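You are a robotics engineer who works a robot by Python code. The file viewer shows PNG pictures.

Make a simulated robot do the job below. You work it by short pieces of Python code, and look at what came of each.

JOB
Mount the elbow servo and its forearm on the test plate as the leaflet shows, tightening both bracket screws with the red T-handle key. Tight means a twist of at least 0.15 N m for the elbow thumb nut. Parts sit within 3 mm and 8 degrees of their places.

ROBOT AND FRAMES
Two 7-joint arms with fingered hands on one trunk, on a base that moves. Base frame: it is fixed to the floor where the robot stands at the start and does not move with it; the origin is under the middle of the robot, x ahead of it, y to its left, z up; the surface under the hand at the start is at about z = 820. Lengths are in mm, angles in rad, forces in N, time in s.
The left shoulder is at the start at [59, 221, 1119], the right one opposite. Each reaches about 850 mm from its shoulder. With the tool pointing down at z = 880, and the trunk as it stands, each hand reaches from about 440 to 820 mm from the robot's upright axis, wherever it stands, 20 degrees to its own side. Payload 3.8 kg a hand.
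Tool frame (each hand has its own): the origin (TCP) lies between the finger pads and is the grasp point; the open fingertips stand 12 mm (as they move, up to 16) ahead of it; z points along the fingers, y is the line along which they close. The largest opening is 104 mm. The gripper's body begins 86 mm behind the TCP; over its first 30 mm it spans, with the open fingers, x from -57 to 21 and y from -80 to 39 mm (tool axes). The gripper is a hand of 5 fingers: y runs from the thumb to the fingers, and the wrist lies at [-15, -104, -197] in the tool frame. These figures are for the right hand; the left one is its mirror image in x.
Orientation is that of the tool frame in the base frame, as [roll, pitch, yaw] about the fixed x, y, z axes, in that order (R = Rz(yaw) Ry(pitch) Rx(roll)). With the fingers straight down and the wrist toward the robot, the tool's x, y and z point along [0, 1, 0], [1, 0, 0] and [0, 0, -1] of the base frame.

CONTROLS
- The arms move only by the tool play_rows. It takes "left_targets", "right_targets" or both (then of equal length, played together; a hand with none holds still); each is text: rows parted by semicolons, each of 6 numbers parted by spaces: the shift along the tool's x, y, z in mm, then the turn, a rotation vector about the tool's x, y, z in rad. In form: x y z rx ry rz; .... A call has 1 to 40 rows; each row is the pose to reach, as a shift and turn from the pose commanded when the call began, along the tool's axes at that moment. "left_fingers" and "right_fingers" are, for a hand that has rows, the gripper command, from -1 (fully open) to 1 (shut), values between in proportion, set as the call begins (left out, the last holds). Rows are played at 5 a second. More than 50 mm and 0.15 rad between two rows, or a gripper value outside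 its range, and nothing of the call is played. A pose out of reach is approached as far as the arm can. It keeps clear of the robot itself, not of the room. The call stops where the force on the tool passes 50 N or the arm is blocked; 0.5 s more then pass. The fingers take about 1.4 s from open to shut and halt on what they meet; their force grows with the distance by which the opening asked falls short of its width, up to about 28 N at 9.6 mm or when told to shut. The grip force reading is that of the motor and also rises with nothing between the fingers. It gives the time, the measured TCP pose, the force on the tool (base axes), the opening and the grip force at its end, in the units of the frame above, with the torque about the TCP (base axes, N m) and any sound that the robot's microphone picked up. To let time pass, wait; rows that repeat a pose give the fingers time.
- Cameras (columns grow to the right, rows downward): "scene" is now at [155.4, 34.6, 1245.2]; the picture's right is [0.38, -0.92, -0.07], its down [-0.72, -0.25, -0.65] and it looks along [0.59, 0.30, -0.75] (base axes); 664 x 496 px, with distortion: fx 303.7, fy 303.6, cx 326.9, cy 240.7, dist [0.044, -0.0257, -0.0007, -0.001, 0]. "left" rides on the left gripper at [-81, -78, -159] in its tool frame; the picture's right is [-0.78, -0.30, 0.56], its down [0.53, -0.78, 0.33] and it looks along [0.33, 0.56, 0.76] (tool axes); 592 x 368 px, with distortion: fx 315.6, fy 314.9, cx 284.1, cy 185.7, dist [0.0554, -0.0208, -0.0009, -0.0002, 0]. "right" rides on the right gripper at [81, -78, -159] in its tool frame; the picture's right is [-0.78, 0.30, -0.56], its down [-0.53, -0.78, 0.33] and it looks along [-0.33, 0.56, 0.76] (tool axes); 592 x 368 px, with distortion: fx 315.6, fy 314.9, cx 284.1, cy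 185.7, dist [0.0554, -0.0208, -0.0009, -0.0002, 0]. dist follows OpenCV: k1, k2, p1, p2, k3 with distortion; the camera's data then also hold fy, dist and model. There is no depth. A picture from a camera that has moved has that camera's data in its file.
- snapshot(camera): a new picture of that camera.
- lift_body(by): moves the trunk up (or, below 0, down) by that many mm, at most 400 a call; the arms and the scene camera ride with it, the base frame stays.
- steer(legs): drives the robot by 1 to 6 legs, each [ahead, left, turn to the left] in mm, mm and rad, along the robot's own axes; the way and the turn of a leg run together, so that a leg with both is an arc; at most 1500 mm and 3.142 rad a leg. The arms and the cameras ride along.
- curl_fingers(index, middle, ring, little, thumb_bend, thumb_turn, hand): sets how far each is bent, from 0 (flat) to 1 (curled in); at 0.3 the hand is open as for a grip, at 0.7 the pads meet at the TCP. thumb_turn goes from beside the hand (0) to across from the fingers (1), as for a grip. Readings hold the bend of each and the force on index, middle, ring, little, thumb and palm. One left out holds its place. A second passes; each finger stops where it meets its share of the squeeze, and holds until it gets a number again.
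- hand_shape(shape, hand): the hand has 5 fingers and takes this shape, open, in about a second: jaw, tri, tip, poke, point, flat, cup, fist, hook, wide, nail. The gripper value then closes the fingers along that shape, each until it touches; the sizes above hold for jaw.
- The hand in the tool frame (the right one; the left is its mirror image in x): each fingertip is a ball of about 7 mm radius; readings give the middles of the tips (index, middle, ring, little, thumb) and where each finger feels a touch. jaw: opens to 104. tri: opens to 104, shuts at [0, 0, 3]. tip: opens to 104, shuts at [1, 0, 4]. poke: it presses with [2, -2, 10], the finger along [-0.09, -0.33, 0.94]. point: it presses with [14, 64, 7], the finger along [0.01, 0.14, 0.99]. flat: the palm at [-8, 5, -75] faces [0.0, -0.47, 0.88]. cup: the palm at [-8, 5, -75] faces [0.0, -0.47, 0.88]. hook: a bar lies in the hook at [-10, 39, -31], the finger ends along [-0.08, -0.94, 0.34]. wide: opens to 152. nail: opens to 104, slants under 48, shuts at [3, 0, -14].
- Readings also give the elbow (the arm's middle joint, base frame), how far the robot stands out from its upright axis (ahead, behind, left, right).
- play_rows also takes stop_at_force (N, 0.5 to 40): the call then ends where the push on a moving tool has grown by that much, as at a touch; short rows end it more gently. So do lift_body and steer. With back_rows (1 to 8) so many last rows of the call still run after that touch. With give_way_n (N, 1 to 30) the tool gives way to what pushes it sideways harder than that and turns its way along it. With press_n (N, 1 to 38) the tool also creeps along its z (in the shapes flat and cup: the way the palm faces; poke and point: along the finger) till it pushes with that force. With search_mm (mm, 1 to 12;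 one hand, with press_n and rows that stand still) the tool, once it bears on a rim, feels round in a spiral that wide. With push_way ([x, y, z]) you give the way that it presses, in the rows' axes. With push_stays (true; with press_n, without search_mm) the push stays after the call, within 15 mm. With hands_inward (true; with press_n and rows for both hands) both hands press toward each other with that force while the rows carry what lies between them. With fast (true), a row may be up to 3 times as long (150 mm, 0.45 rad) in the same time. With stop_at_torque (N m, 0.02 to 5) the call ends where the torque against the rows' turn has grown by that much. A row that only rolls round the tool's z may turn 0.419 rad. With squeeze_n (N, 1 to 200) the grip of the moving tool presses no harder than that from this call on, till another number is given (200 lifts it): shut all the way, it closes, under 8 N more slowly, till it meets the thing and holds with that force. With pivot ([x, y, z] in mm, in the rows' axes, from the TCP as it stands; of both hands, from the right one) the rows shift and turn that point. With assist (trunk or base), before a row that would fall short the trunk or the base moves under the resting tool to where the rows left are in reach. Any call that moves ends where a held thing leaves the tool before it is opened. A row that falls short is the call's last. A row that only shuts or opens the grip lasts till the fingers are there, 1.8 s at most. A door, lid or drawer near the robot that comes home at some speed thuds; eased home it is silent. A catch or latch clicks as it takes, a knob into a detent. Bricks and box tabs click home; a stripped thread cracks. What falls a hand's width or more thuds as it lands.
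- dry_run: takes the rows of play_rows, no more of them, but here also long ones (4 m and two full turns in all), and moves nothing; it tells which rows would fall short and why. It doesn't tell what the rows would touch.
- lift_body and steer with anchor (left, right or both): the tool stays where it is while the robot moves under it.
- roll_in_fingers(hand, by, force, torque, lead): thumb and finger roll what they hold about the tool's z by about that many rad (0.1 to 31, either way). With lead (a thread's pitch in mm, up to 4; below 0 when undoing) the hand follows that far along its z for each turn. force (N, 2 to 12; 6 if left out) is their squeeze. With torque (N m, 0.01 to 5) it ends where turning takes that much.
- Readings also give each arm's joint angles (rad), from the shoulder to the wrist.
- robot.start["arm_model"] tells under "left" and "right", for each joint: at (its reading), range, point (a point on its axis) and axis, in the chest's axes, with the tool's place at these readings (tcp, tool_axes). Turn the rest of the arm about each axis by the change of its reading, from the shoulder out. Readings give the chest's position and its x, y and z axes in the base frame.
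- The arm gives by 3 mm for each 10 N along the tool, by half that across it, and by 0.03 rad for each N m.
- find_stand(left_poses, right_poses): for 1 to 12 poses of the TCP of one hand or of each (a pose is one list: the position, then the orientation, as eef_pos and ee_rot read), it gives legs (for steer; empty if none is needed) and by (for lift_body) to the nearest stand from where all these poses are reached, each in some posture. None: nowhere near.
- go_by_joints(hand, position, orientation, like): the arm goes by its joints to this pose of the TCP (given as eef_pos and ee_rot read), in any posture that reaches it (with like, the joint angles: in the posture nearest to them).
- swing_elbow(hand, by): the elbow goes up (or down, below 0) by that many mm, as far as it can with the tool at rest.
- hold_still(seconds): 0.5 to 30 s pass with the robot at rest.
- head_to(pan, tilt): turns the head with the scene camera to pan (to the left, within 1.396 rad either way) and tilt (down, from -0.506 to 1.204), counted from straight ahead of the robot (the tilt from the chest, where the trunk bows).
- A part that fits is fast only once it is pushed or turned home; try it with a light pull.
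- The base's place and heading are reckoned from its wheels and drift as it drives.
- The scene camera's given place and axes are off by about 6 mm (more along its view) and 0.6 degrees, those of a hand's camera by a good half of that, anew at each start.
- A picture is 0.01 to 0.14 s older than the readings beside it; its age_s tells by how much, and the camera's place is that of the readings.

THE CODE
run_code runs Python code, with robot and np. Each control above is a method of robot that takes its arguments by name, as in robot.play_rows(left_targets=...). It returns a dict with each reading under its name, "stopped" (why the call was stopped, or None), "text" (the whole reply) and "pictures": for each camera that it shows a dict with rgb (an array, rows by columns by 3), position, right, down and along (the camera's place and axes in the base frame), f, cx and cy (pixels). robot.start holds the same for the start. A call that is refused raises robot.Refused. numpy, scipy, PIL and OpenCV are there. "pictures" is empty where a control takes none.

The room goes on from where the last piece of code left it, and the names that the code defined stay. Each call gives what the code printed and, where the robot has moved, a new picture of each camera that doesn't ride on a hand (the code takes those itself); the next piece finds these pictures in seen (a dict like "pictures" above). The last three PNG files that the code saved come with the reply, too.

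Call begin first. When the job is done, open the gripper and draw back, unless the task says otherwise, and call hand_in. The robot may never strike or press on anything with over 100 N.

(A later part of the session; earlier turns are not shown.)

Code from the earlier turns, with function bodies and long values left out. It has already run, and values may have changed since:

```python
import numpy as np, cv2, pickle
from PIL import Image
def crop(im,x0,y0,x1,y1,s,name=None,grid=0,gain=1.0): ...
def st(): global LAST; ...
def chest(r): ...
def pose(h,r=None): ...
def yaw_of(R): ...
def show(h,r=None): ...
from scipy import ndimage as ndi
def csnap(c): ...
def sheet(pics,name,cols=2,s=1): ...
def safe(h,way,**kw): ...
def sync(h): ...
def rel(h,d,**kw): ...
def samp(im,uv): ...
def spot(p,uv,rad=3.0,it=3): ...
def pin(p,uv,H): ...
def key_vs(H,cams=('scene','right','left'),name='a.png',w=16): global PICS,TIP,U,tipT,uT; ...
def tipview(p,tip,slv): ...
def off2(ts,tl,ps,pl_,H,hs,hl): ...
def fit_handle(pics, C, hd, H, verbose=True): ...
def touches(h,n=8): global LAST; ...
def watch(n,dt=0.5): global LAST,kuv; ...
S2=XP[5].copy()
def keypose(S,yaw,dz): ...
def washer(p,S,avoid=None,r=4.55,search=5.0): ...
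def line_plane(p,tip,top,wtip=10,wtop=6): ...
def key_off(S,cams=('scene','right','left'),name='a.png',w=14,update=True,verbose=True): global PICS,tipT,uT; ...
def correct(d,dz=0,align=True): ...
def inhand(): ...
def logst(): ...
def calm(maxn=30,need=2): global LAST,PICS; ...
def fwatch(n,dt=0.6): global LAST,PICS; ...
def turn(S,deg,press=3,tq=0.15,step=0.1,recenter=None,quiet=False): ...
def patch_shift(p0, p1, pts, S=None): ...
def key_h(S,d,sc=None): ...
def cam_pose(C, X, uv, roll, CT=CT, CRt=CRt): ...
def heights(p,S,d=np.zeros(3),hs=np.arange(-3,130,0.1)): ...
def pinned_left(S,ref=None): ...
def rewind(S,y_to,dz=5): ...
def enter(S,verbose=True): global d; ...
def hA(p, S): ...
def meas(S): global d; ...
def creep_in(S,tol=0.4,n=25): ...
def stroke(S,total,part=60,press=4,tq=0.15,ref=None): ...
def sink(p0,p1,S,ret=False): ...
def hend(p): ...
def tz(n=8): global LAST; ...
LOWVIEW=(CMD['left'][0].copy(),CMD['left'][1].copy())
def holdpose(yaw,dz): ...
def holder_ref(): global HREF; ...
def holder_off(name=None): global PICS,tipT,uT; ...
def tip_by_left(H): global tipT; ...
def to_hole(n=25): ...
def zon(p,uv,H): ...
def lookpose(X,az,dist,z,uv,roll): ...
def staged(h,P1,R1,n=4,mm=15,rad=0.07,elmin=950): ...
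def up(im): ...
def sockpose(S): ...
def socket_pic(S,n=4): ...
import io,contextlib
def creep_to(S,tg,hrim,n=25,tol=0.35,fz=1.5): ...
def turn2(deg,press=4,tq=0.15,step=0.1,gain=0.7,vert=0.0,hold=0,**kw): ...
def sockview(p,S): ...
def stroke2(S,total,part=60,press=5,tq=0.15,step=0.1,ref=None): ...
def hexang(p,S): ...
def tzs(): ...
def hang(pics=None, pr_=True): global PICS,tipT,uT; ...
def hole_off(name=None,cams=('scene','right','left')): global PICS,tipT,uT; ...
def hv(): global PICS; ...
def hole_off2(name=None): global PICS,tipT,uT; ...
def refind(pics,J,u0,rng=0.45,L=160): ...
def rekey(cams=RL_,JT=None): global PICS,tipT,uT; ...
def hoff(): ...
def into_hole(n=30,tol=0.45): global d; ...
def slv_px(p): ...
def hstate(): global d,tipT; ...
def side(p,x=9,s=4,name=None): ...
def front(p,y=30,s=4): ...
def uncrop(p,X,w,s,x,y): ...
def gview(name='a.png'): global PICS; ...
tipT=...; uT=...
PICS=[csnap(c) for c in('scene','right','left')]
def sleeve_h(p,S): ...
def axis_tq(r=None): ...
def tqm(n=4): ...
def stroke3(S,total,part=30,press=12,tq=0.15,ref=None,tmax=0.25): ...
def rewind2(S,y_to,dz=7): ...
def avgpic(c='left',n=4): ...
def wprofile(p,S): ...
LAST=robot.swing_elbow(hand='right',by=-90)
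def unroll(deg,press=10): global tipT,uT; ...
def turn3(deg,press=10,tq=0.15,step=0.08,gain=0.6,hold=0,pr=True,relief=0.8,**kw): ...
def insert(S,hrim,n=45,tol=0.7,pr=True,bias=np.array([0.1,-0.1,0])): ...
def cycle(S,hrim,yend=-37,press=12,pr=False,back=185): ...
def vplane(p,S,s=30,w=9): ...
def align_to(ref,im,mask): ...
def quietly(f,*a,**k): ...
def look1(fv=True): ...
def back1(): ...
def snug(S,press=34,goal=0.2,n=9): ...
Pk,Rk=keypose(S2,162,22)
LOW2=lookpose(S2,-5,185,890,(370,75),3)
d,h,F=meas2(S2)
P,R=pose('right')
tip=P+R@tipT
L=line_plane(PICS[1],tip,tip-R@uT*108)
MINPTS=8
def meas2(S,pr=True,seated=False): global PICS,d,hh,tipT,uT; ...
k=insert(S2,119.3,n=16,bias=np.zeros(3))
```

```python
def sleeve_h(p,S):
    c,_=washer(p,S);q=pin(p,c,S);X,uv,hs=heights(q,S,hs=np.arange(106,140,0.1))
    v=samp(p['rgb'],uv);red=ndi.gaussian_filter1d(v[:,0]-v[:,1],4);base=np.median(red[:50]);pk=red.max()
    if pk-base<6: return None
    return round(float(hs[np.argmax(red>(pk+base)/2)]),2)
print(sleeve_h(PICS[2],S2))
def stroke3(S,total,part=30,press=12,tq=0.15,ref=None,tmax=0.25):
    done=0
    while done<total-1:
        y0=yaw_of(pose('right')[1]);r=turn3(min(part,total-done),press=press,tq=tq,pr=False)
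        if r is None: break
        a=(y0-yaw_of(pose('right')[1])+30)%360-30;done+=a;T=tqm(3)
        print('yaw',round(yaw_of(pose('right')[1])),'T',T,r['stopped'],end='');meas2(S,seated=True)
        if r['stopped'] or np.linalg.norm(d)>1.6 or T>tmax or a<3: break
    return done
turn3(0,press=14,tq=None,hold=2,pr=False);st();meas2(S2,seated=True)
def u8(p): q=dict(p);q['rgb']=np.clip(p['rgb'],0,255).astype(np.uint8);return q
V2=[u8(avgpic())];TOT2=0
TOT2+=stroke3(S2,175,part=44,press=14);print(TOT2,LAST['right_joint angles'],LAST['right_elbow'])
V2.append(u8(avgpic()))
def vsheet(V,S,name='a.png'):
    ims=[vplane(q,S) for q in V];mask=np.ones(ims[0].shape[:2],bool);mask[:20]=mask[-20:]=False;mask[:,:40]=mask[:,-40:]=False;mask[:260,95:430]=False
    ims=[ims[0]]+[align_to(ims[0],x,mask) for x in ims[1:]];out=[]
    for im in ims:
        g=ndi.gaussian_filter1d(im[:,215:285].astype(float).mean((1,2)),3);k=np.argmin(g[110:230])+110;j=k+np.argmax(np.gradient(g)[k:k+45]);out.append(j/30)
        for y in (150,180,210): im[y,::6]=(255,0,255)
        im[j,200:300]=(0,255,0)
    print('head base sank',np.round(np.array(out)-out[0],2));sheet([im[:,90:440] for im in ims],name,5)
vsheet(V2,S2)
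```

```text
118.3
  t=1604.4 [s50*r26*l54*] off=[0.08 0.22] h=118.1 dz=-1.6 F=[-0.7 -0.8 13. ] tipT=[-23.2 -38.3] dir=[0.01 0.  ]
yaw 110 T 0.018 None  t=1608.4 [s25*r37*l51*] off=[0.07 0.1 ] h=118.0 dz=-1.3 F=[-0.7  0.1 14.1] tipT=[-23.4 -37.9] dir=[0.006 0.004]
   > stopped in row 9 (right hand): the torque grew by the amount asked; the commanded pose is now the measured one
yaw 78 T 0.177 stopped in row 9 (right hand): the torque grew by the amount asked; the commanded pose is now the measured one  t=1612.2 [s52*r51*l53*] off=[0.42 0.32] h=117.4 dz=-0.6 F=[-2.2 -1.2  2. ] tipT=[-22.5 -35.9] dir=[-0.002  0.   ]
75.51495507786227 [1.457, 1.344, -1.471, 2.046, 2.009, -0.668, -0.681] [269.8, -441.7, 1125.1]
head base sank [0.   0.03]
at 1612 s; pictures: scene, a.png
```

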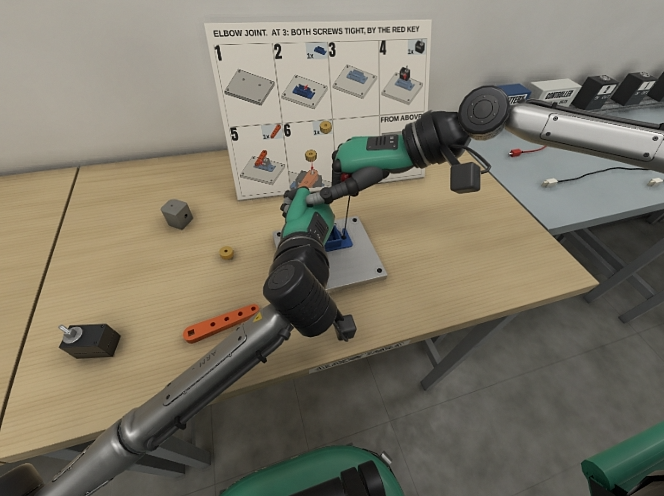

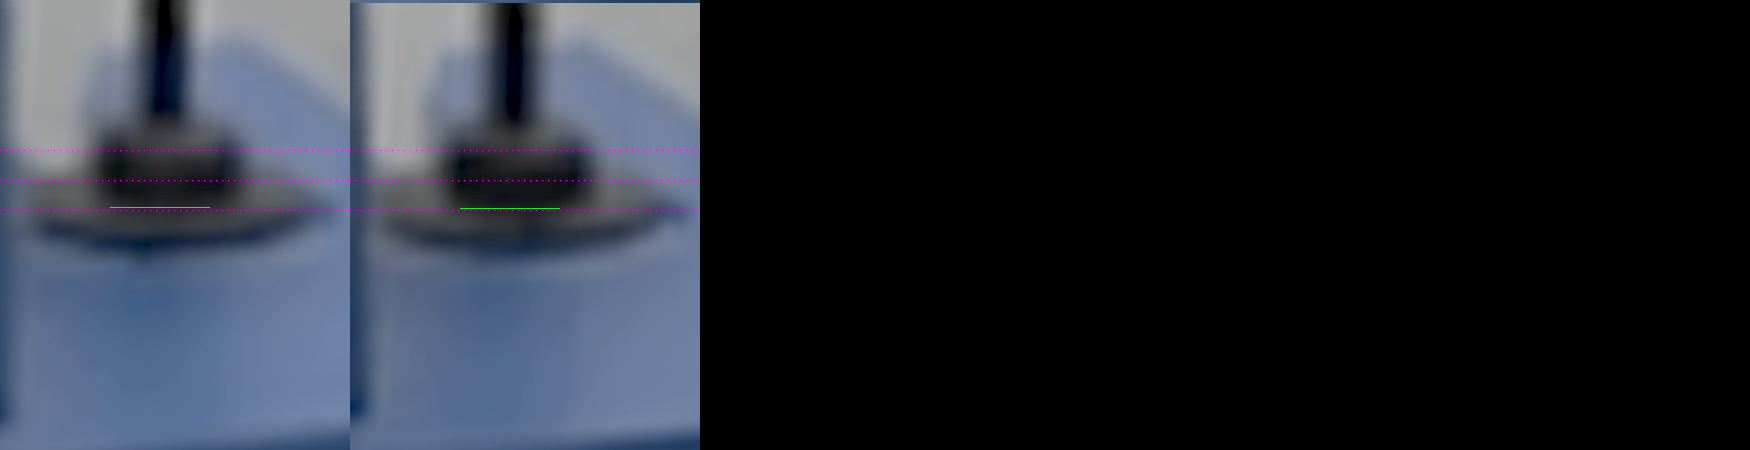

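```python
print(LAST['right_finger forces'],LAST['left_mean force'])
sync('left');rel('left',[-8,22,-3],mm=5);st();meas2(S2,seated=True)
CH=chest(LAST);qL=LAST['left_joint angles']
for az,dist,uv,roll in ((-10,215,(370,40),-3),(-14,215,(370,40),-5),(-10,230,(380,45),-5)):
    Pq,Rq=lookpose(S2,az,dist,890,uv,roll)
    back=[Pq+Rq@np.array(v) for v in ([0,30,-95],[40,30,-95],[-20,30,-95],[0,-20,-135],[40,-20,-135],[15,-70,-170],[15,-104,-197])]
    print('   ',[(round(float(np.linalg.norm((b-S2)[:2]))),round(float(b[2]))) for b in back])
Pq,Rq=LOW2;back=[Pq+Rq@np.array(v) for v in ([0,30,-95],[40,30,-95],[-20,30,-95],[0,-20,-135],[40,-20,-135],[15,-70,-170],[15,-104,-197])]
print('old',[(round(float(np.linalg.norm((b-S2)[:2]))),round(float(b[2]))) for b in back])
P,R=pose('right');th=P+R@LAST['right_fingertips'][4];print(th,np.linalg.norm((th-S2)[:2]))
```

```text
[4.0, 6.2, 8.8, 13.5, 1.3, 21.2] [0.92, 1.87, -0.6]
[left] t=1613.6 P=[489.8  69.7 884. ] yaw=-41.0 tilt=56.9 F=[0.7, 0.4, 0.0] T=[-0.01, -0.03, 0.0] w=0.1 ff=[0.0, 0.1, 0.0, 0.0, 0.1, 0.0] el=[100.0, 293.8, 883.1] stop=None
   > right_touch: [[11.5, 18.0, -69.2], [-10.9, 1.0, -70.2], [-27.4, -1.6, -74.9], [-43.8, -0.5, -67.9], [22.9, 10.2, -69.8]]
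   > left joints allow a turn about the tool's z of: [2.094, -1.222]
  t=1614.1 [s53*r47*l49*] off=[1.07 0.84] h=118.9 dz=-0.5 F=[-1.3  0.2  2. ] tipT=[-22.6 -35.2] dir=[-0.005 -0.002]
-10 -3 C [293. -14. 890.] TCP [467.  72. 882.] q [ 0.26  0.12 -0.95  2.06 -0.71 -1.08 -0.06] 0.0 el [ 38. 251. 858.] wrist [266.  45. 977.] box zmin 852.0 max fwd 32.0
    [(96, 948), (108, 978), (92, 933), (154, 956), (161, 985), (215, 972), (257, 977)]
-14 -5 C [296.   1. 890.] TCP [475.  76. 879.] q [ 0.27  0.16 -0.91  2.07 -0.6  -1.01 -0.09] 0.0 el [ 38. 264. 860.] wrist [273.  64. 975.] box zmin 849.0 max fwd 41.0
    [(97, 946), (112, 975), (93, 932), (155, 954), (163, 983), (216, 970), (258, 975)]
-10 -5 C [278. -11. 890.] TCP [452.  74. 886.] q [ 0.17  0.13 -0.93  2.11 -0.77 -1.01 -0.04] 0.0 el [ 12. 248. 855.] wrist [248.  51. 973.] box zmin 853.0 max fwd 17.0
    [(112, 952), (125, 981), (108, 938), (172, 957), (180, 986), (233, 970), (275, 973)]
old [(54, 947), (62, 980), (53, 931), (115, 957), (117, 989), (175, 976), (218, 983)]
[446.8     8.949 982.742] 83.03058074057431
at 1614 s; pictures: scene
```

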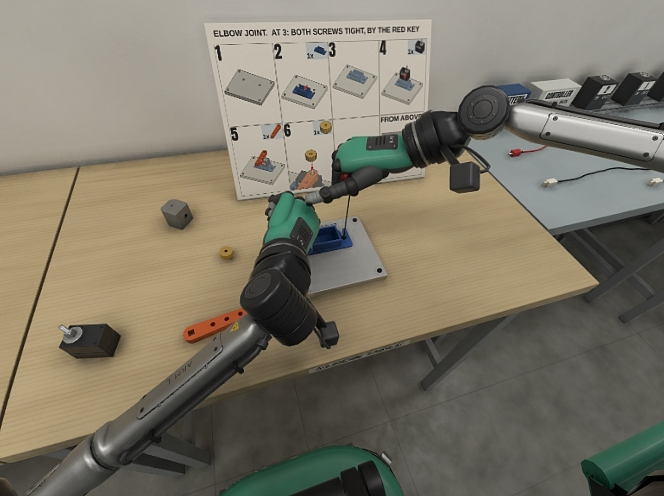

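```python
LOW2=lookpose(S2,-10,220,890,(372,40),-4)
staged('left',*LOW2,n=2,elmin=845)
sync('right');turn3(0,press=14,tq=None,hold=2,pr=False);st();meas2(S2,seated=True)
V2=[u8(avgpic())]
TOT2+=stroke3(S2,105,part=35,press=14);print(TOT2,LAST['right_joint angles'],LAST['right_elbow'],LAST['left_mean force'])
V2.append(u8(avgpic()));vsheet(V2,S2)
```

```text
-10 -4 C [288. -13. 890.] TCP [461.  74. 882.] q [ 0.23  0.12 -0.94  2.08 -0.73 -1.06 -0.05] 0.0 el [ 29. 250. 857.] wrist [260.  47. 975.] box zmin 852.0 max fwd 27.0
   [475.5, 71.6, 884.9] el [87.1, 292.5, 879.1] [0.487, 0.22, -1.094, 2.03, -0.618, -1.204, 0.065] None
   [459.7, 74.9, 883.0] el [70.6, 296.7, 878.4] [0.438, 0.248, -1.089, 2.077, -0.656, -1.196, 0.127] None
  t=1617.8 [s52*r47*l46*] off=[0.86 0.67] h=118.6 dz=-0.8 F=[-2.6  0.9 13.7] tipT=[-21.7 -35.4] dir=[ 0.002 -0.001]
yaw 44 T 0.011 None  t=1621.3 [s56*r57*l46*] off=[0.65 0.28] h=118.7 dz=-1.6 F=[-0.   0.8 14.5] tipT=[-24.3 -36.6] dir=[ 0.017 -0.01 ]
yaw 8 T 0.026 None  t=1625.0 [s57*r50*l47*] off=[-0.09  0.46] h=118.3 dz=-2.3 F=[ 0.1 -0.4 14.2] tipT=[-23.9 -35.9] dir=[ 0.004 -0.012]
yaw -26 T 0.017 None  t=1628.5 [s55*r57*l48*] off=[0.07 0.41] h=118.4 dz=-2.2 F=[-0.1 -0.1 13.1] tipT=[-24.6 -36.6] dir=[-0.003 -0.006]
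180.26594850774723 [1.316, 0.771, -1.353, 2.15, 0.417, -1.993, 1.831] [360.9, -319.2, 1064.7] [0.04, 0.01, -0.13]
head base sank [0.   0.23]
at 1629 s; pictures: scene, a.png
```

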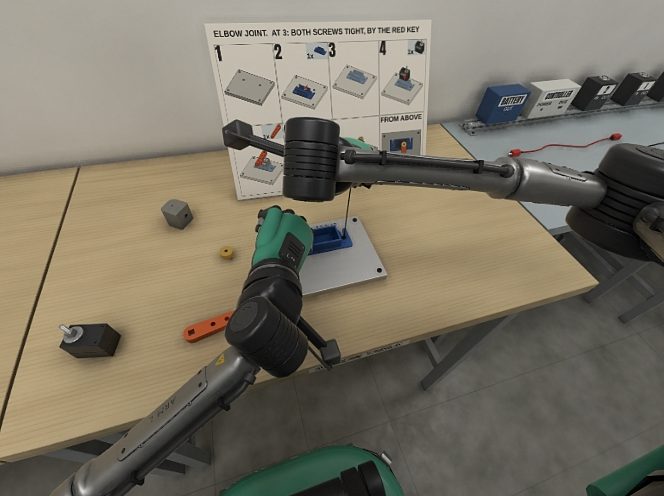

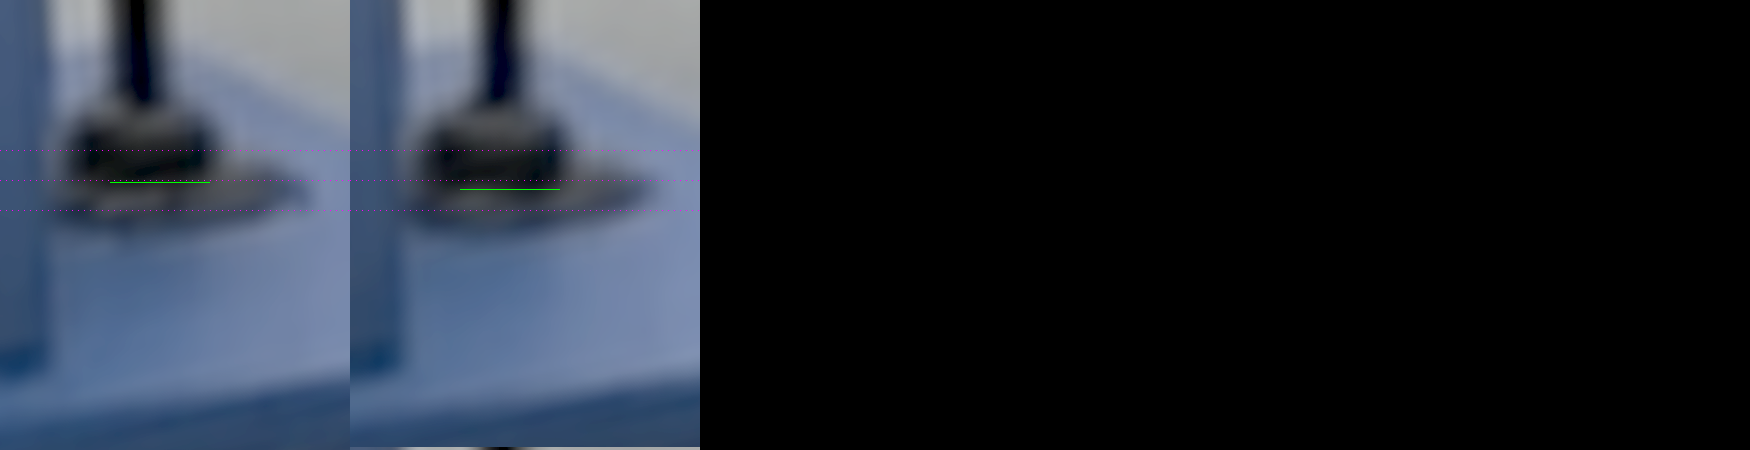

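```python
import inspect
print(TOT2, len(V2))
y=yaw_of(pose('right')[1]);print(y)
rewind2(S2,y+185)
k=insert(S2,119.3,n=35,pr=True,bias=np.zeros(3));print('insert',k)
```

```text
180.26594850774723 2
-26.47793351103438
[right] t=1637.4 P=[482.4 -65.9 929.2] yaw=158.3 tilt=15.1 F=[-0.4, 0.2, -0.1] T=[0.02, 0.01, 0.02] w=0.0 ff=[4.5, 4.5, 7.4, 9.7, 2.1, 13.8] el=[375.8, -306.2, 1098.7] stop=None
  t=1637.9 [s52*r34*l44*] off=[-1.25  1.74] h=120.5 dz=1.1 F=[-0.4  0.3 -0.5] tipT=[-26.2 -36.2] dir=[0.019 0.003]
  t=1639.2 [s53*r32*l49*] off=[-0.08  0.96] h=120.6 dz=1.3 F=[-0.1  0.1  0.1] tipT=[-25.5 -36.5] dir=[0.019 0.004]
  t=1640.0 [s52*r38*l48*] off=[-1.06  0.99] h=120.4 dz=2.1 F=[-0.3  0.  -0.3] tipT=[-25.7 -36.1] dir=[0.017 0.004]
  t=1641.2 [s52*r33*l49*] off=[0.16 0.25] h=120.4 dz=2.1 F=[0.3 0.1 0.1] tipT=[-26.4 -35.6] dir=[0.016 0.006]
  t=1642.3 [s51*r29*l48*] off=[0.09 0.23] h=119.3 dz=2.3 F=[ 0.4 -0.1  3. ] tipT=[-26.4 -36.5] dir=[0.023 0.005]
  t=1643.3 [s52*r32*l48*] off=[0.21 0.17] h=119.2 dz=1.3 F=[0.2 0.4 2.2] tipT=[-26.7 -37.8] dir=[0.026 0.01 ]
  t=1644.9 [s45*r39*l48*] off=[ 1.75 -1.5 ] h=118.5 dz=1.5 F=[ 0.2 -0.3  3.9] tipT=[-25.6 -40.3] dir=[ 0.028 -0.008]
  t=1646.3 [s48*r40*l49*] off=[ 0.73 -0.94] h=120.6 dz=1.2 F=[ 0.1  0.  -0.1] tipT=[-25.7 -37.8] dir=[ 0.022 -0.004]
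  t=1647.1 [s52*r41*l44*] off=[-0.11 -0.81] h=120.5 dz=1.6 F=[0.  0.1 0.2] tipT=[-26.7 -39.2] dir=[ 0.021 -0.002]
  t=1648.2 [s50*r42*l48*] off=[0.19 0.14] h=120.1 dz=1.8 F=[ 0.2  0.3 -0.4] tipT=[-25.5 -38.6] dir=[ 0.021 -0.006]
  t=1649.4 [s47*r41*l50*] off=[-0.67 -0.66] h=119.5 dz=1.8 F=[0.3 0.4 2.9] tipT=[-26.2 -38.6] dir=[ 0.02  -0.002]
  t=1650.3 [s49*r40*l50*] off=[-0.43 -0.72] h=119.3 dz=1.0 F=[-0.6 -0.1  2.9] tipT=[-26.4 -39.7] dir=[ 0.022 -0.01 ]
  t=1651.9 [s40*r38*l49*] off=[ 1.58 -2.47] h=116.9 dz=0.1 F=[ 0.3 -0.5  3.3] tipT=[-25.6 -41. ] dir=[ 0.024 -0.024]
  t=1653.1 [s40*r40*l49*] off=[ 4.39 -4.51] h=119.8 dz=2.1 F=[-0.1  0.2 -0.1] tipT=[-23.7 -46.4] dir=[ 0.046 -0.045]
  t=1654.2 [s44*r40*l45*] off=[ 3.84 -2.24] h=121.8 dz=4.8 F=[ 0.2 -0.1  0.5] tipT=[-25.1 -44.7] dir=[ 0.048 -0.047]
  t=1655.4 [s48*r41*l47*] off=[ 1.24 -1.05] h=121.5 dz=3.3 F=[ 0.3  0.2 -0.1] tipT=[-24.2 -45.5] dir=[ 0.047 -0.048]
  t=1656.1 [s48*r39*l46*] off=[ 1.2  -1.02] h=121.6 dz=3.4 F=[-0.  -0.5 -0.4] tipT=[-24.2 -45.4] dir=[ 0.047 -0.048]
  t=1657.3 [s48*r40*l47*] off=[ 0.25 -0.53] h=122.5 dz=4.3 F=[-0.3 -0.  -0.2] tipT=[-24.3 -46.5] dir=[ 0.045 -0.047]
  t=1658.4 [s48*r43*l49*] off=[-0.43 -0.31] h=119.4 dz=-0.5 F=[-0.   0.2  0.4] tipT=[-25.9 -45.5] dir=[ 0.047 -0.048]
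  t=1659.5 [s47*r43*l46*] off=[-0.22 -0.26] h=119.4 dz=-0.6 F=[0.2 0.1 3.1] tipT=[-25.5 -45.2] dir=[ 0.048 -0.048]
  t=1660.4 [s47*r43*l49*] off=[-0.28 -0.32] h=119.3 dz=-0.7 F=[-0.1 -0.4  2.8] tipT=[-25.8 -45.4] dir=[ 0.048 -0.049]
  t=1661.9 [s43*r39*l47*] off=[ 1.71 -1.71] h=118.6 dz=-0.2 F=[ 0.  -0.2  3.3] tipT=[-24.3 -49.6] dir=[ 0.04  -0.047]
  t=1663.1 [s45*r39*l46*] off=[0.78 0.19] h=119.8 dz=0.9 F=[ 0.  -0.1 -0.6] tipT=[-24.5 -47.6] dir=[ 0.031 -0.041]
  t=1664.2 [s45*r41*l48*] off=[-0.29  0.67] h=118.7 dz=0.5 F=[0.1 0.3 0.1] tipT=[-24.6 -47.9] dir=[ 0.031 -0.04 ]
  t=1665.3 [s45*r43*l45*] off=[-0.23  0.64] h=117.8 dz=-1.1 F=[0.  0.2 1.6] tipT=[-23.7 -47.8] dir=[ 0.029 -0.034]
insert 24
at 1665 s; pictures: scene
```

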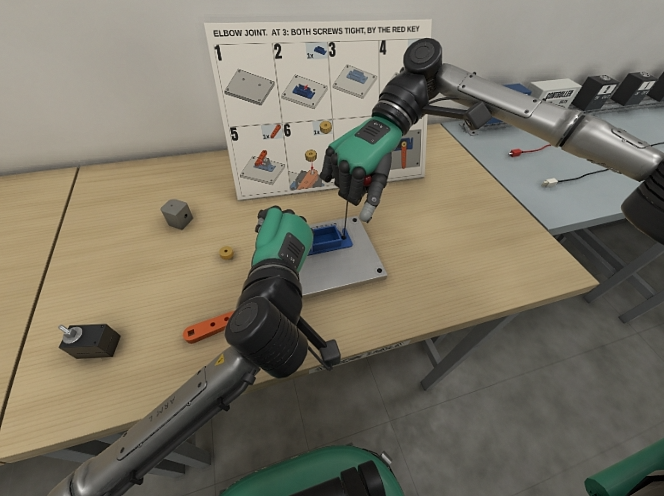

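```python
turn3(0,press=14,tq=None,hold=2,pr=False);st();meas2(S2,seated=True);print(uT,tipT);show('right')
V2.append(u8(avgpic()));vsheet(V2,S2)
```

```text
t=1666.9 [s47*r42*l46*] off=[-0.2   0.61] h=118.1 dz=-1.6 F=[-0.6  0.  11.9] tipT=[-24.5 -47.8] dir=[ 0.023 -0.019]
[-0.031 -0.337  0.941] [-24.534 -47.811  81.183]
[right] t=1666.9 P=[474.2 -51.6 927.5] yaw=134.6 tilt=18.1 F=[-0.7, -0.2, 12.8] T=[0.03, -0.29, 0.02] w=0.0 ff=[6.0, 4.5, 7.8, 11.2, 1.8, 24.3] el=[344.3, -358.3, 1087.1] stop=None
head base sank [0.   0.23 0.57]
at 1667 s; pictures: scene, a.png
```

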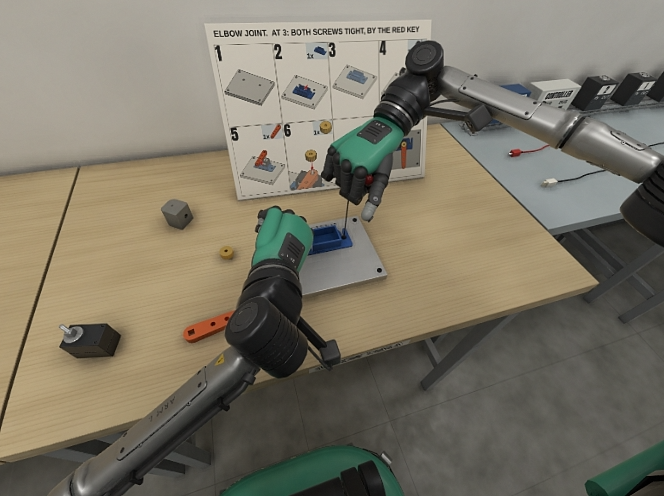

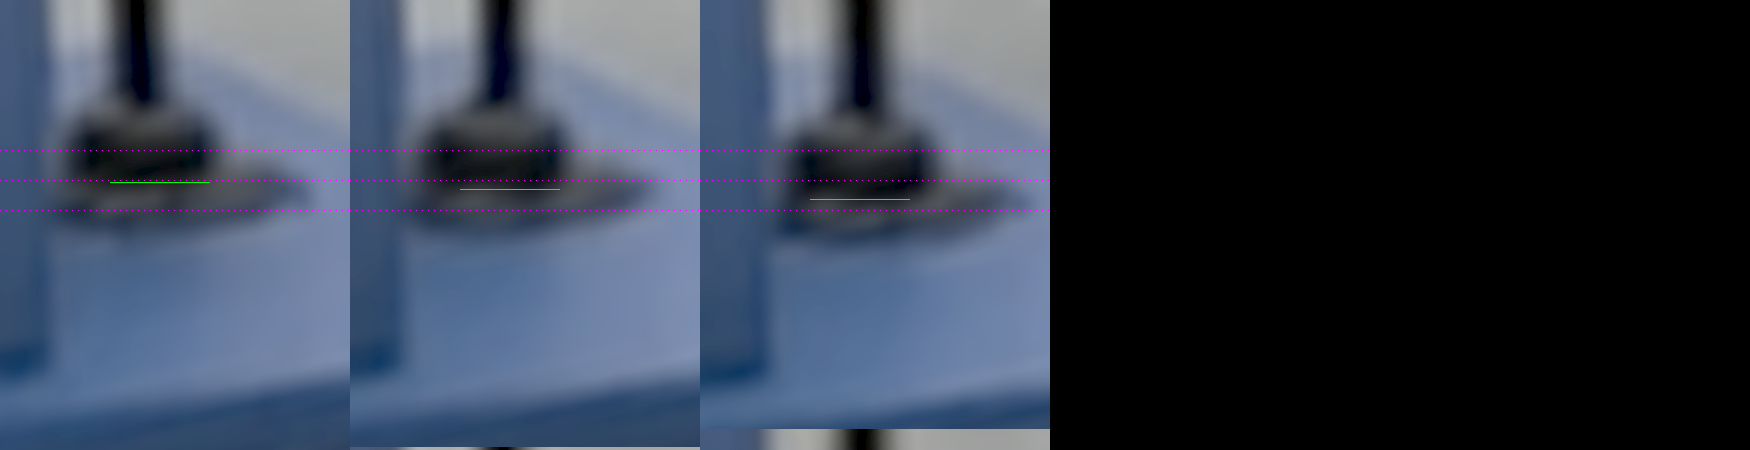

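```python
unroll(3);st();meas2(S2,seated=True);print(uT)
if uT[1]<-0.29: unroll(3);st();meas2(S2,seated=True);print(uT)
```

```text
[right] t=1668.5 P=[476.6 -53.5 928.3] yaw=134.7 tilt=15.4 F=[-1.9, -0.3, 9.7] T=[0.05, -0.17, -0.03] w=0.0 ff=[6.0, 4.1, 7.9, 13.1, 2.1, 23.4] el=[348.1, -357.9, 1089.4] stop=None
  t=1669.0 [s47*r42*l47*] off=[-0.04  0.59] h=118.0 dz=-0.3 F=[-1.4 -0.  10. ] tipT=[-25.2 -41. ] dir=[ 0.025 -0.022]
[-0.037 -0.295  0.955]
[right] t=1670.5 P=[478.5 -56.4 926.6] yaw=134.8 tilt=12.7 F=[-1.7, 0.5, 9.2] T=[0.04, -0.08, 0.0] w=0.0 ff=[5.8, 3.3, 7.7, 14.3, 2.3, 24.3] el=[348.8, -361.0, 1087.6] stop=None
  t=1671.0 [s48*r36*l46*] off=[0.2  0.64] h=118.0 dz=-1.5 F=[-2.   0.2  9.3] tipT=[-26.1 -33.6] dir=[ 0.028 -0.02 ]
[-0.043 -0.249  0.967]
at 1671 s; pictures: scene
```

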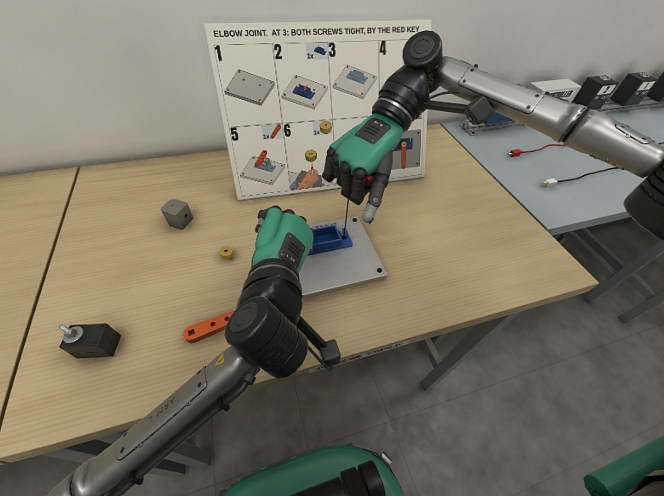

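```python
turn3(0,press=14,tq=None,hold=2,pr=False);st();meas2(S2,seated=True)
tot=yaw_of(pose('right')[1])%360+22;a=stroke3(S2,tot,part=tot/4+0.1,press=14);TOT2+=a;print(TOT2)
V2.append(u8(avgpic()));vsheet(V2,S2);show('right');print(uT)
```

```text
t=1672.8 [s49*r37*l47*] off=[0.18 0.67] h=117.9 dz=-2.3 F=[-1.8 -0.2 12.5] tipT=[-25.2 -34.2] dir=[ 0.025 -0.009]
yaw 95 T 0.027 None  t=1676.6 [s38*r38*l44*] off=[0.43 0.43] h=118.0 dz=-2.7 F=[-1.   0.5 14. ] tipT=[-24.2 -33.5] dir=[ 0.007 -0.012]
yaw 56 T 0.03 None  t=1680.4 [s52*r57*l43*] off=[0.77 0.18] h=118.2 dz=-1.3 F=[ 0.2  0.4 13.1] tipT=[-26.1 -31.4] dir=[ 0.004 -0.011]
yaw 17 T 0.025 None  t=1684.1 [s57*r47*l46*] off=[-0.72  0.62] h=118.1 dz=-1.8 F=[-0.2 -0.3 12.9] tipT=[-25.5 -32.9] dir=[ 0.007 -0.009]
yaw -22 T 0.013 None  t=1687.9 [s54*r54*l45*] off=[-0.06  0.76] h=118.0 dz=-1.6 F=[ 0.4  0.1 14. ] tipT=[-24.8 -31. ] dir=[-0.001 -0.006]
336.94706028057806
head base sank [0.   0.23 0.57 0.7 ]
[right] t=1687.9 P=[521.1 -34.8 927. ] yaw=-21.9 tilt=13.7 F=[0.0, -0.8, 13.0] T=[-0.22, 0.18, 0.03] w=0.0 ff=[4.7, 2.9, 7.1, 12.3, 2.9, 28.0] el=[349.2, -325.8, 1040.0] stop=None
[-0.053 -0.231  0.972]
at 1688 s; pictures: scene, a.png
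```

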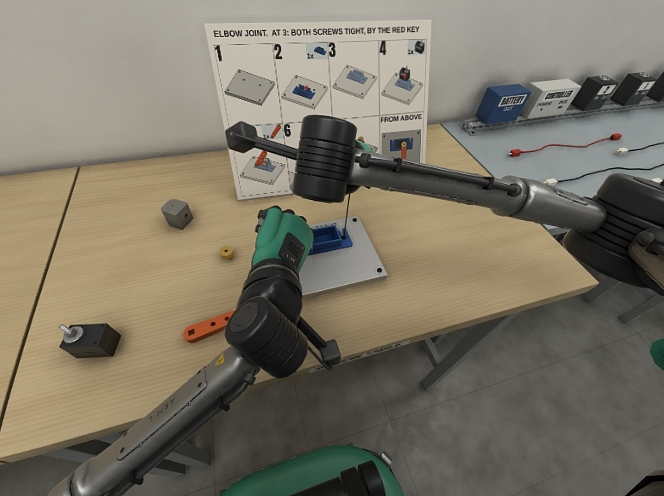

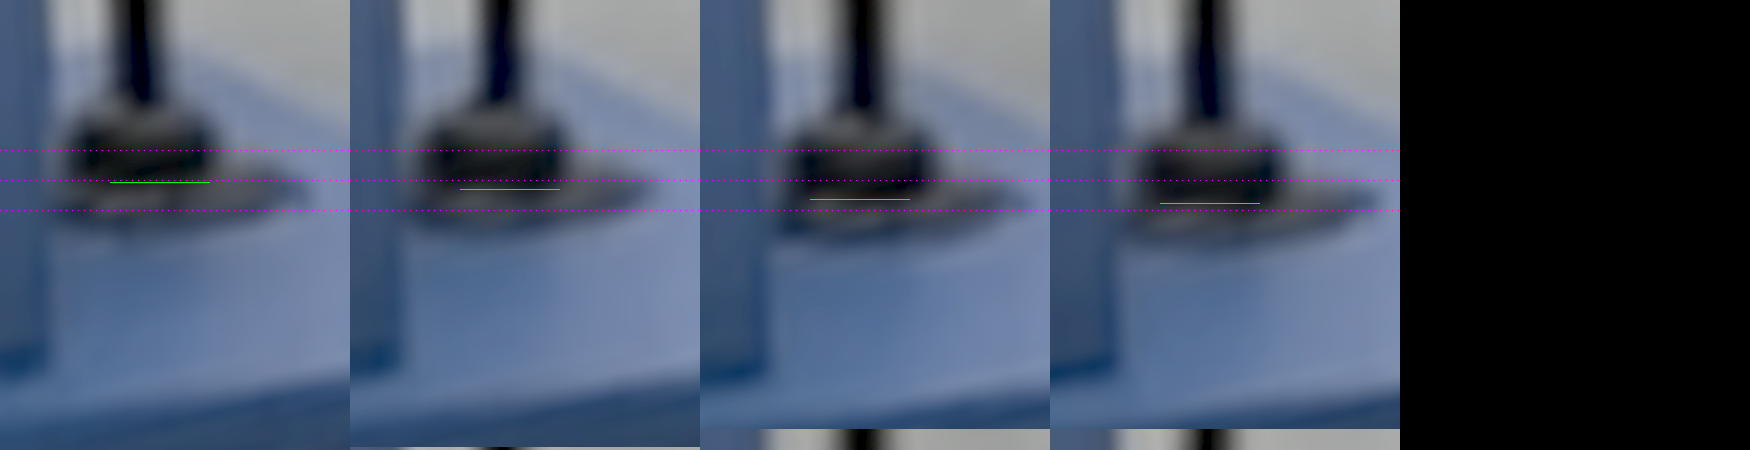

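```python
B2=np.array([0.0,0.55,0])
y=yaw_of(pose('right')[1]);rewind2(S2,y+182)
k=insert(S2,119.1,n=30,pr=True,bias=B2,tol=0.55);print('insert',k)
```

```text
[right] t=1697.0 P=[487.2 -65.5 928.5] yaw=159.7 tilt=13.7 F=[0.5, -0.3, -0.5] T=[0.03, -0.01, -0.01] w=0.0 ff=[4.7, 2.5, 6.5, 9.9, 2.5, 13.5] el=[376.7, -298.6, 1088.5] stop=None
  t=1697.5 [s54*r34*l41*] off=[1.3  2.34] h=119.7 dz=-0.6 F=[-0.   0.3 -0.4] tipT=[-26.3 -32.4] dir=[ 0.017 -0.002]
  t=1698.6 [s54*r30*l47*] off=[0.18 0.99] h=122.1 dz=3.2 F=[-0.1 -0.1 -0.2] tipT=[-26.6 -32.3] dir=[0.014 0.002]
  t=1699.8 [s53*r31*l46*] off=[0.72 0.88] h=119.6 dz=1.0 F=[-0.3 -0.1  1.1] tipT=[-27.9 -31.9] dir=[0.013 0.   ]
  t=1700.8 [s54*r31*l49*] off=[0.73 0.91] h=119.5 dz=0.5 F=[-0.  -0.1  0.8] tipT=[-28.1 -34.1] dir=[0.019 0.   ]
  t=1701.9 [s53*r32*l48*] off=[0.75 0.92] h=119.5 dz=0.5 F=[0.4 0.3 3. ] tipT=[-27.8 -33.5] dir=[ 0.019 -0.   ]
  t=1703.4 [s52*r40*l45*] off=[2.33 0.35] h=118.9 dz=-0.3 F=[-0.1 -0.2  3.1] tipT=[-27.5 -35. ] dir=[ 0.025 -0.008]
  t=1704.4 [s51*r38*l47*] off=[0.96 0.55] h=119.5 dz=1.6 F=[ 0.4  0.1 -0.2] tipT=[-27.5 -34.2] dir=[ 0.021 -0.005]
  t=1705.4 [s51*r38*l47*] off=[0.64 0.51] h=119.6 dz=1.3 F=[-0.5 -0.1  0.6] tipT=[-27.7 -32.8] dir=[ 0.024 -0.006]
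  t=1706.4 [s52*r40*l48*] off=[0.96 0.46] h=119.6 dz=1.1 F=[ 0.4 -0.2  4.6] tipT=[-27.4 -32.3] dir=[ 0.026 -0.006]
  t=1707.4 [s53*r39*l45*] off=[0.78 0.48] h=119.5 dz=0.7 F=[ 0.4 -0.2  2.9] tipT=[-27.4 -35.6] dir=[ 0.032 -0.007]
  t=1708.9 [s51*r40*l48*] off=[ 0.97 -0.8 ] h=119.6 dz=0.2 F=[-0.2 -0.2  3. ] tipT=[-26.9 -34.7] dir=[ 0.019 -0.01 ]
  t=1709.8 [s48*r41*l49*] off=[ 0.94 -0.7 ] h=119.5 dz=0.1 F=[-0.7 -0.4  1.3] tipT=[-27.1 -36.3] dir=[ 0.016 -0.016]
  t=1710.7 [s51*r38*l46*] off=[ 0.88 -0.5 ] h=119.5 dz=0.3 F=[ 0.  -0.5  1. ] tipT=[-26.8 -37.4] dir=[ 0.02 -0.02]
  t=1711.8 [s49*r39*l44*] off=[ 0.97 -0.42] h=119.5 dz=1.5 F=[-0.  -0.3  3.1] tipT=[-25.  -38.1] dir=[ 0.027 -0.025]
  t=1712.6 [s50*r38*l45*] off=[ 0.99 -0.42] h=119.3 dz=1.4 F=[-0.2 -0.   2.7] tipT=[-25.1 -38.2] dir=[ 0.027 -0.026]
  t=1713.8 [s48*r38*l44*] off=[ 0.86 -0.56] h=119.4 dz=0.6 F=[ 0.5 -0.1  1. ] tipT=[-26.7 -37.9] dir=[ 0.033 -0.028]
  t=1714.5 [s50*r39*l45*] off=[ 0.79 -0.55] h=119.4 dz=0.6 F=[0.2 0.4 1. ] tipT=[-26.6 -37.9] dir=[ 0.033 -0.027]
  t=1715.5 [s50*r40*l43*] off=[ 0.94 -0.44] h=119.4 dz=-0.1 F=[-0.1 -0.6  3.5] tipT=[-26.2 -38.6] dir=[ 0.032 -0.032]
  t=1716.4 [s50*r40*l46*] off=[ 0.95 -0.58] h=119.4 dz=1.1 F=[-0.5  0.4  2.9] tipT=[-26.8 -39.9] dir=[ 0.039 -0.034]
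  t=1717.5 [s50*r40*l48*] off=[ 1.05 -0.49] h=119.3 dz=0.1 F=[-0.1 -0.3  1.3] tipT=[-25.5 -40.5] dir=[ 0.037 -0.041]
  t=1718.7 [s49*r41*l47*] off=[ 1.03 -0.56] h=119.3 dz=-0.1 F=[-0.   0.4  3. ] tipT=[-25.2 -41.2] dir=[ 0.044 -0.042]
  t=1719.4 [s49*r42*l48*] off=[ 0.98 -0.45] h=119.3 dz=-0.2 F=[-0.2  0.2  2.9] tipT=[-25.3 -41.4] dir=[ 0.044 -0.042]
  t=1720.4 [s49*r45*l49*] off=[ 1.04 -0.56] h=119.1 dz=-0.0 F=[-0.4 -0.2  2.8] tipT=[-24.9 -42.6] dir=[ 0.05  -0.049]
  t=1721.2 [s49*r40*l49*] off=[ 1.03 -0.53] h=119.1 dz=-0.0 F=[-0.1  0.1  2.8] tipT=[-25.  -42.6] dir=[ 0.05  -0.049]
  t=1722.2 [s48*r40*l45*] off=[ 1.02 -0.52] h=119.2 dz=0.8 F=[ 0.4 -0.   3.2] tipT=[-25.8 -43.7] dir=[ 0.055 -0.051]
  t=1723.4 [s46*r45*l47*] off=[ 0.9  -0.54] h=119.1 dz=1.0 F=[ 0.2 -0.6  1.1] tipT=[-24.3 -43.6] dir=[ 0.059 -0.057]
  t=1724.1 [s47*r42*l48*] off=[ 0.89 -0.57] h=119.3 dz=1.0 F=[-0.  -0.6  1.1] tipT=[-24.4 -43.7] dir=[ 0.059 -0.057]
  t=1725.3 [s48*r43*l49*] off=[ 0.94 -0.41] h=119.0 dz=-0.9 F=[ 0.2 -0.1  3.6] tipT=[-23.6 -44.9] dir=[ 0.06  -0.058]
  t=1726.3 [s48*r43*l49*] off=[ 0.88 -0.43] h=119.1 dz=-1.5 F=[0.5 0.2 1.6] tipT=[-24.3 -44.8] dir=[ 0.065 -0.059]
  t=1727.3 [s48*r44*l50*] off=[ 1.01 -0.42] h=118.8 dz=-0.0 F=[ 0.2 -0.1  3.2] tipT=[-24.5 -46.2] dir=[ 0.066 -0.066]
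insert None
at 1728 s; pictures: scene
```

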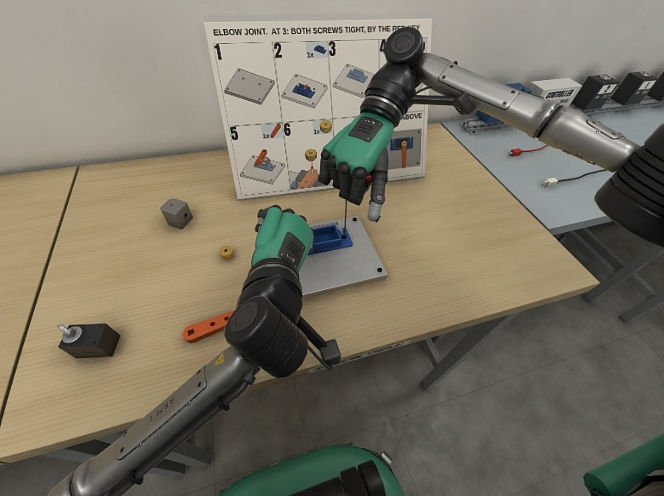

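```python
def insert2(S,hrim,n=40,tol=0.4,pr=True,bias=np.zeros(3),hseat=None):
    nc=0;hseat=hseat or hrim-0.8
    for i in range(n):
        st();d,h,F=meas2(S,pr);e=d-bias;ne=np.linalg.norm(e)
        P,R=pose('right');hp=(P+R@tipT)[2]-S[2]+118.8
        if h is None or abs(h-hp)>4: h=hp
        tilt=np.linalg.norm((R@uT)[:2])
        if F[2]>1.2 and ne<1.0 and h<hseat: return i
        if F[2]>0.7:
            nc+=1
            if ne<0.6 and F[2]<2.5 and nc%3==1: correct(e*0,-0.8,align=False)
            elif ne<0.6 and nc%3!=0: turn3(7,press=3,pr=False,gain=0.0,tq=None)
            else: correct(e*0,2.2,align=False);nc=0
        elif h<hrim+0.6 and ne>1.0: correct(e*0,2.0,align=False)
        elif tilt>0.03 and h<hrim+3: correct(e*0,4.0,align=False)
        elif tilt>0.03: correct(e*0.5,0,align=True)
        elif h>hrim+4: correct(e*0.6,-min(12,h-hrim-2.2),align=False)
        elif ne>tol and h>hrim+0.4: correct(e*0.5,0.0,align=False)
        else: correct(e*0.2,-float(np.clip((h-hrim)+0.8,1.0,3.0)),align=False)
    return None
k=insert2(S2,119.2,n=30,bias=np.array([0,0.45,0]));print(k);show('right')
```

```text
t=1728.1 [s47*r43*l48*] off=[ 0.96 -0.39] h=118.9 dz=-0.2 F=[-0.3 -0.2  3.1] tipT=[-24.7 -46.3] dir=[ 0.066 -0.066]
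  t=1729.2 [s47*r42*l49*] off=[ 0.45 -0.28] h=120.2 dz=1.1 F=[ 0.1  0.2 -0.2] tipT=[-24.1 -47.4] dir=[ 0.063 -0.062]
  t=1730.4 [s47*r43*l48*] off=[ 0.22 -0.09] h=124.0 dz=5.1 F=[ 0.1  0.1 -0. ] tipT=[-24.1 -46.2] dir=[ 0.063 -0.064]
  t=1732.3 [s52*r41*l45*] off=[-0.09  0.77] h=125.1 dz=5.0 F=[-0.  -0.2  0. ] tipT=[-24.2 -46.5] dir=[ 0.001 -0.003]
  t=1733.5 [s51*r40*l47*] off=[0.39 0.75] h=121.4 dz=1.8 F=[ 0.   0.1 -0.6] tipT=[-24.1 -45.9] dir=[ 0.002 -0.003]
  t=1734.3 [s51*r40*l46*] off=[0.37 0.71] h=121.4 dz=1.8 F=[-0.1  0.1 -0.2] tipT=[-24.1 -45.9] dir=[ 0.002 -0.003]
  t=1735.1 [s51*r39*l47*] off=[0.4  0.74] h=121.3 dz=1.8 F=[-0.1 -0.3 -0.4] tipT=[-24.1 -45.9] dir=[ 0.002 -0.003]
  t=1736.0 [s51*r41*l48*] off=[-0.47  0.7 ] h=121.2 dz=2.2 F=[ 0.2 -0.2 -0.5] tipT=[-25.2 -45. ] dir=[ 0.003 -0.004]
  t=1736.9 [s52*r38*l46*] off=[-0.19 -0.29] h=121.7 dz=1.9 F=[-0.1  0.3 -0.2] tipT=[-24.4 -46.2] dir=[ 0.002 -0.   ]
  t=1737.9 [s52*r40*l49*] off=[0.04 0.59] h=121.2 dz=1.0 F=[ 0.1 -0.1 -0.2] tipT=[-24. -46.] dir=[ 0.002 -0.003]
  t=1739.0 [s51*r40*l46*] off=[0.06 0.56] h=119.7 dz=-0.6 F=[ 0.8 -0.2  3.2] tipT=[-24.2 -45.8] dir=[ 0.002 -0.005]
  t=1740.6 [s49*r41*l46*] off=[-0.27  1.28] h=120.0 dz=0.4 F=[ 0.5 -0.3  2.6] tipT=[-24.3 -43.9] dir=[-0.005 -0.002]
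  t=1741.8 [s42*r41*l50*] off=[ 3.18 -3.11] h=119.8 dz=0.1 F=[ 0.5  0.2 -0.1] tipT=[-25.  -49.8] dir=[ 0.016 -0.016]
  t=1743.0 [s49*r41*l45*] off=[ 1.8 -0.4] h=120.5 dz=0.4 F=[0.1 0.  0.2] tipT=[-24.6 -49.1] dir=[ 0.017 -0.02 ]
  t=1743.9 [s49*r39*l47*] off=[ 1.01 -0.5 ] h=120.2 dz=0.2 F=[-0.3 -0.4  0.2] tipT=[-24.4 -49.2] dir=[ 0.019 -0.02 ]
  t=1744.7 [s49*r38*l47*] off=[ 1.06 -0.44] h=120.2 dz=0.2 F=[0.1 0.2 0.2] tipT=[-24.5 -49.2] dir=[ 0.019 -0.02 ]
  t=1745.6 [s48*r40*l48*] off=[0.28 0.63] h=121.2 dz=1.8 F=[-0.1 -0.3 -0. ] tipT=[-24.4 -48.6] dir=[ 0.016 -0.02 ]
  t=1746.8 [s47*r39*l45*] off=[0.01 0.98] h=118.2 dz=-0.8 F=[0.  0.  0.8] tipT=[-23.7 -48.7] dir=[ 0.02  -0.021]
  t=1747.5 [s47*r42*l45*] off=[-0.01  1.02] h=118.3 dz=-0.8 F=[-0.3  0.   0.9] tipT=[-23.7 -48.7] dir=[ 0.019 -0.02 ]
  t=1749.1 [s45*r37*l48*] off=[-0.12  1.05] h=118.4 dz=-2.5 F=[-0.4  0.2  2.9] tipT=[-24.1 -49.1] dir=[ 0.015 -0.018]
  t=1750.0 [s46*r35*l48*] off=[-0.24  0.91] h=118.3 dz=-1.3 F=[ 0.2 -0.1  1.4] tipT=[-24.5 -49.1] dir=[ 0.02  -0.023]
20
[right] t=1750.0 P=[474.8 -48.8 929. ] yaw=130.2 tilt=19.0 F=[0.7, 0.6, 1.7] T=[0.01, -0.08, -0.02] w=0.0 ff=[5.0, 3.5, 3.9, 13.8, 2.4, 18.1] el=[339.2, -367.1, 1076.3] stop=None
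at 1750 s; pictures: scene
```

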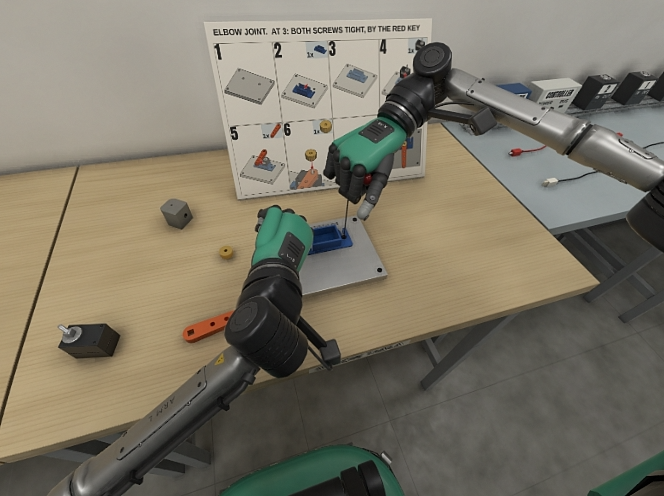

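```python
def drive(S,yend=-22,press=14):
    turn3(0,press=press,tq=None,hold=2,pr=False);st();meas2(S,seated=True)
    n=0
    while uT[1]<-0.275 and n<3: unroll(3);st();meas2(S,seated=True);n+=1
    turn3(0,press=press,tq=None,hold=1,pr=False)
    tot=yaw_of(pose('right')[1])%360-yend;a=stroke3(S,tot,part=tot/4+0.1,press=press);return a
a=drive(S2);TOT2+=a+7;print(TOT2)
V2.append(u8(avgpic()));vsheet(V2,S2);show('right');print(uT)
```

```text
t=1751.7 [s46*r36*l47*] off=[0.03 0.91] h=118.0 dz=-2.0 F=[-0.7 -0.2 13.9] tipT=[-23.1 -49.5] dir=[ 0.014 -0.01 ]
[right] t=1753.4 P=[477.8 -51.9 928.3] yaw=130.4 tilt=17.1 F=[-1.7, 0.6, 10.1] T=[0.05, -0.09, 0.01] w=0.0 ff=[5.4, 2.7, 3.6, 14.3, 2.4, 23.0] el=[342.3, -363.1, 1081.3] stop=None
  t=1753.9 [s47*r36*l45*] off=[0.2  0.86] h=117.8 dz=-1.5 F=[-1.7 -0.4 10.1] tipT=[-23.9 -42.4] dir=[ 0.013 -0.01 ]
[right] t=1755.3 P=[480.  -54.5 927. ] yaw=130.3 tilt=14.4 F=[-2.1, 0.0, 9.8] T=[0.01, 0.0, -0.02] w=0.0 ff=[5.5, 2.3, 3.4, 15.6, 2.8, 23.1] el=[339.7, -364.4, 1081.1] stop=None
  t=1755.8 [s47*r40*l48*] off=[0.19 0.79] h=117.8 dz=-2.2 F=[-2.4 -0.2  9.8] tipT=[-24.3 -35. ] dir=[ 0.021 -0.013]
yaw 92 T 0.025 None  t=1760.6 [s42*r39*l50*] off=[0.6  0.63] h=117.9 dz=-2.3 F=[-0.9  0.8 13.6] tipT=[-26.5 -33.8] dir=[ 0.006 -0.005]
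yaw 54 T 0.028 None  t=1764.3 [s51*r56*l49*] off=[0.93 0.33] h=117.8 dz=-2.5 F=[ 0.4  0.2 12.8] tipT=[-26.6 -36.6] dir=[ 0.005 -0.019]
yaw 16 T -0.011 None  t=1768.0 [s57*r47*l47*] off=[-0.67  0.68] h=117.7 dz=-1.9 F=[ 0.3  0.8 14.8] tipT=[-24.3 -35.9] dir=[-0.005 -0.007]
yaw -22 T 0.013 None  t=1771.9 [s50*r56*l47*] off=[0.17 0.93] h=117.4 dz=-1.6 F=[ 0.6  0.1 13.2] tipT=[-23.3 -34.1] dir=[ 0.002 -0.003]
496.7057278913147
head base sank [0.   0.23 0.57 0.7  0.83]
[right] t=1771.9 P=[521.2 -36.2 928.2] yaw=-22.4 tilt=15.3 F=[0.9, 0.0, 13.4] T=[-0.2, 0.2, 0.01] w=0.0 ff=[5.0, 2.1, 4.0, 14.2, 2.9, 27.4] el=[348.9, -322.9, 1026.6] stop=None
[-0.048 -0.256  0.965]
at 1772 s; pictures: scene, a.png
```

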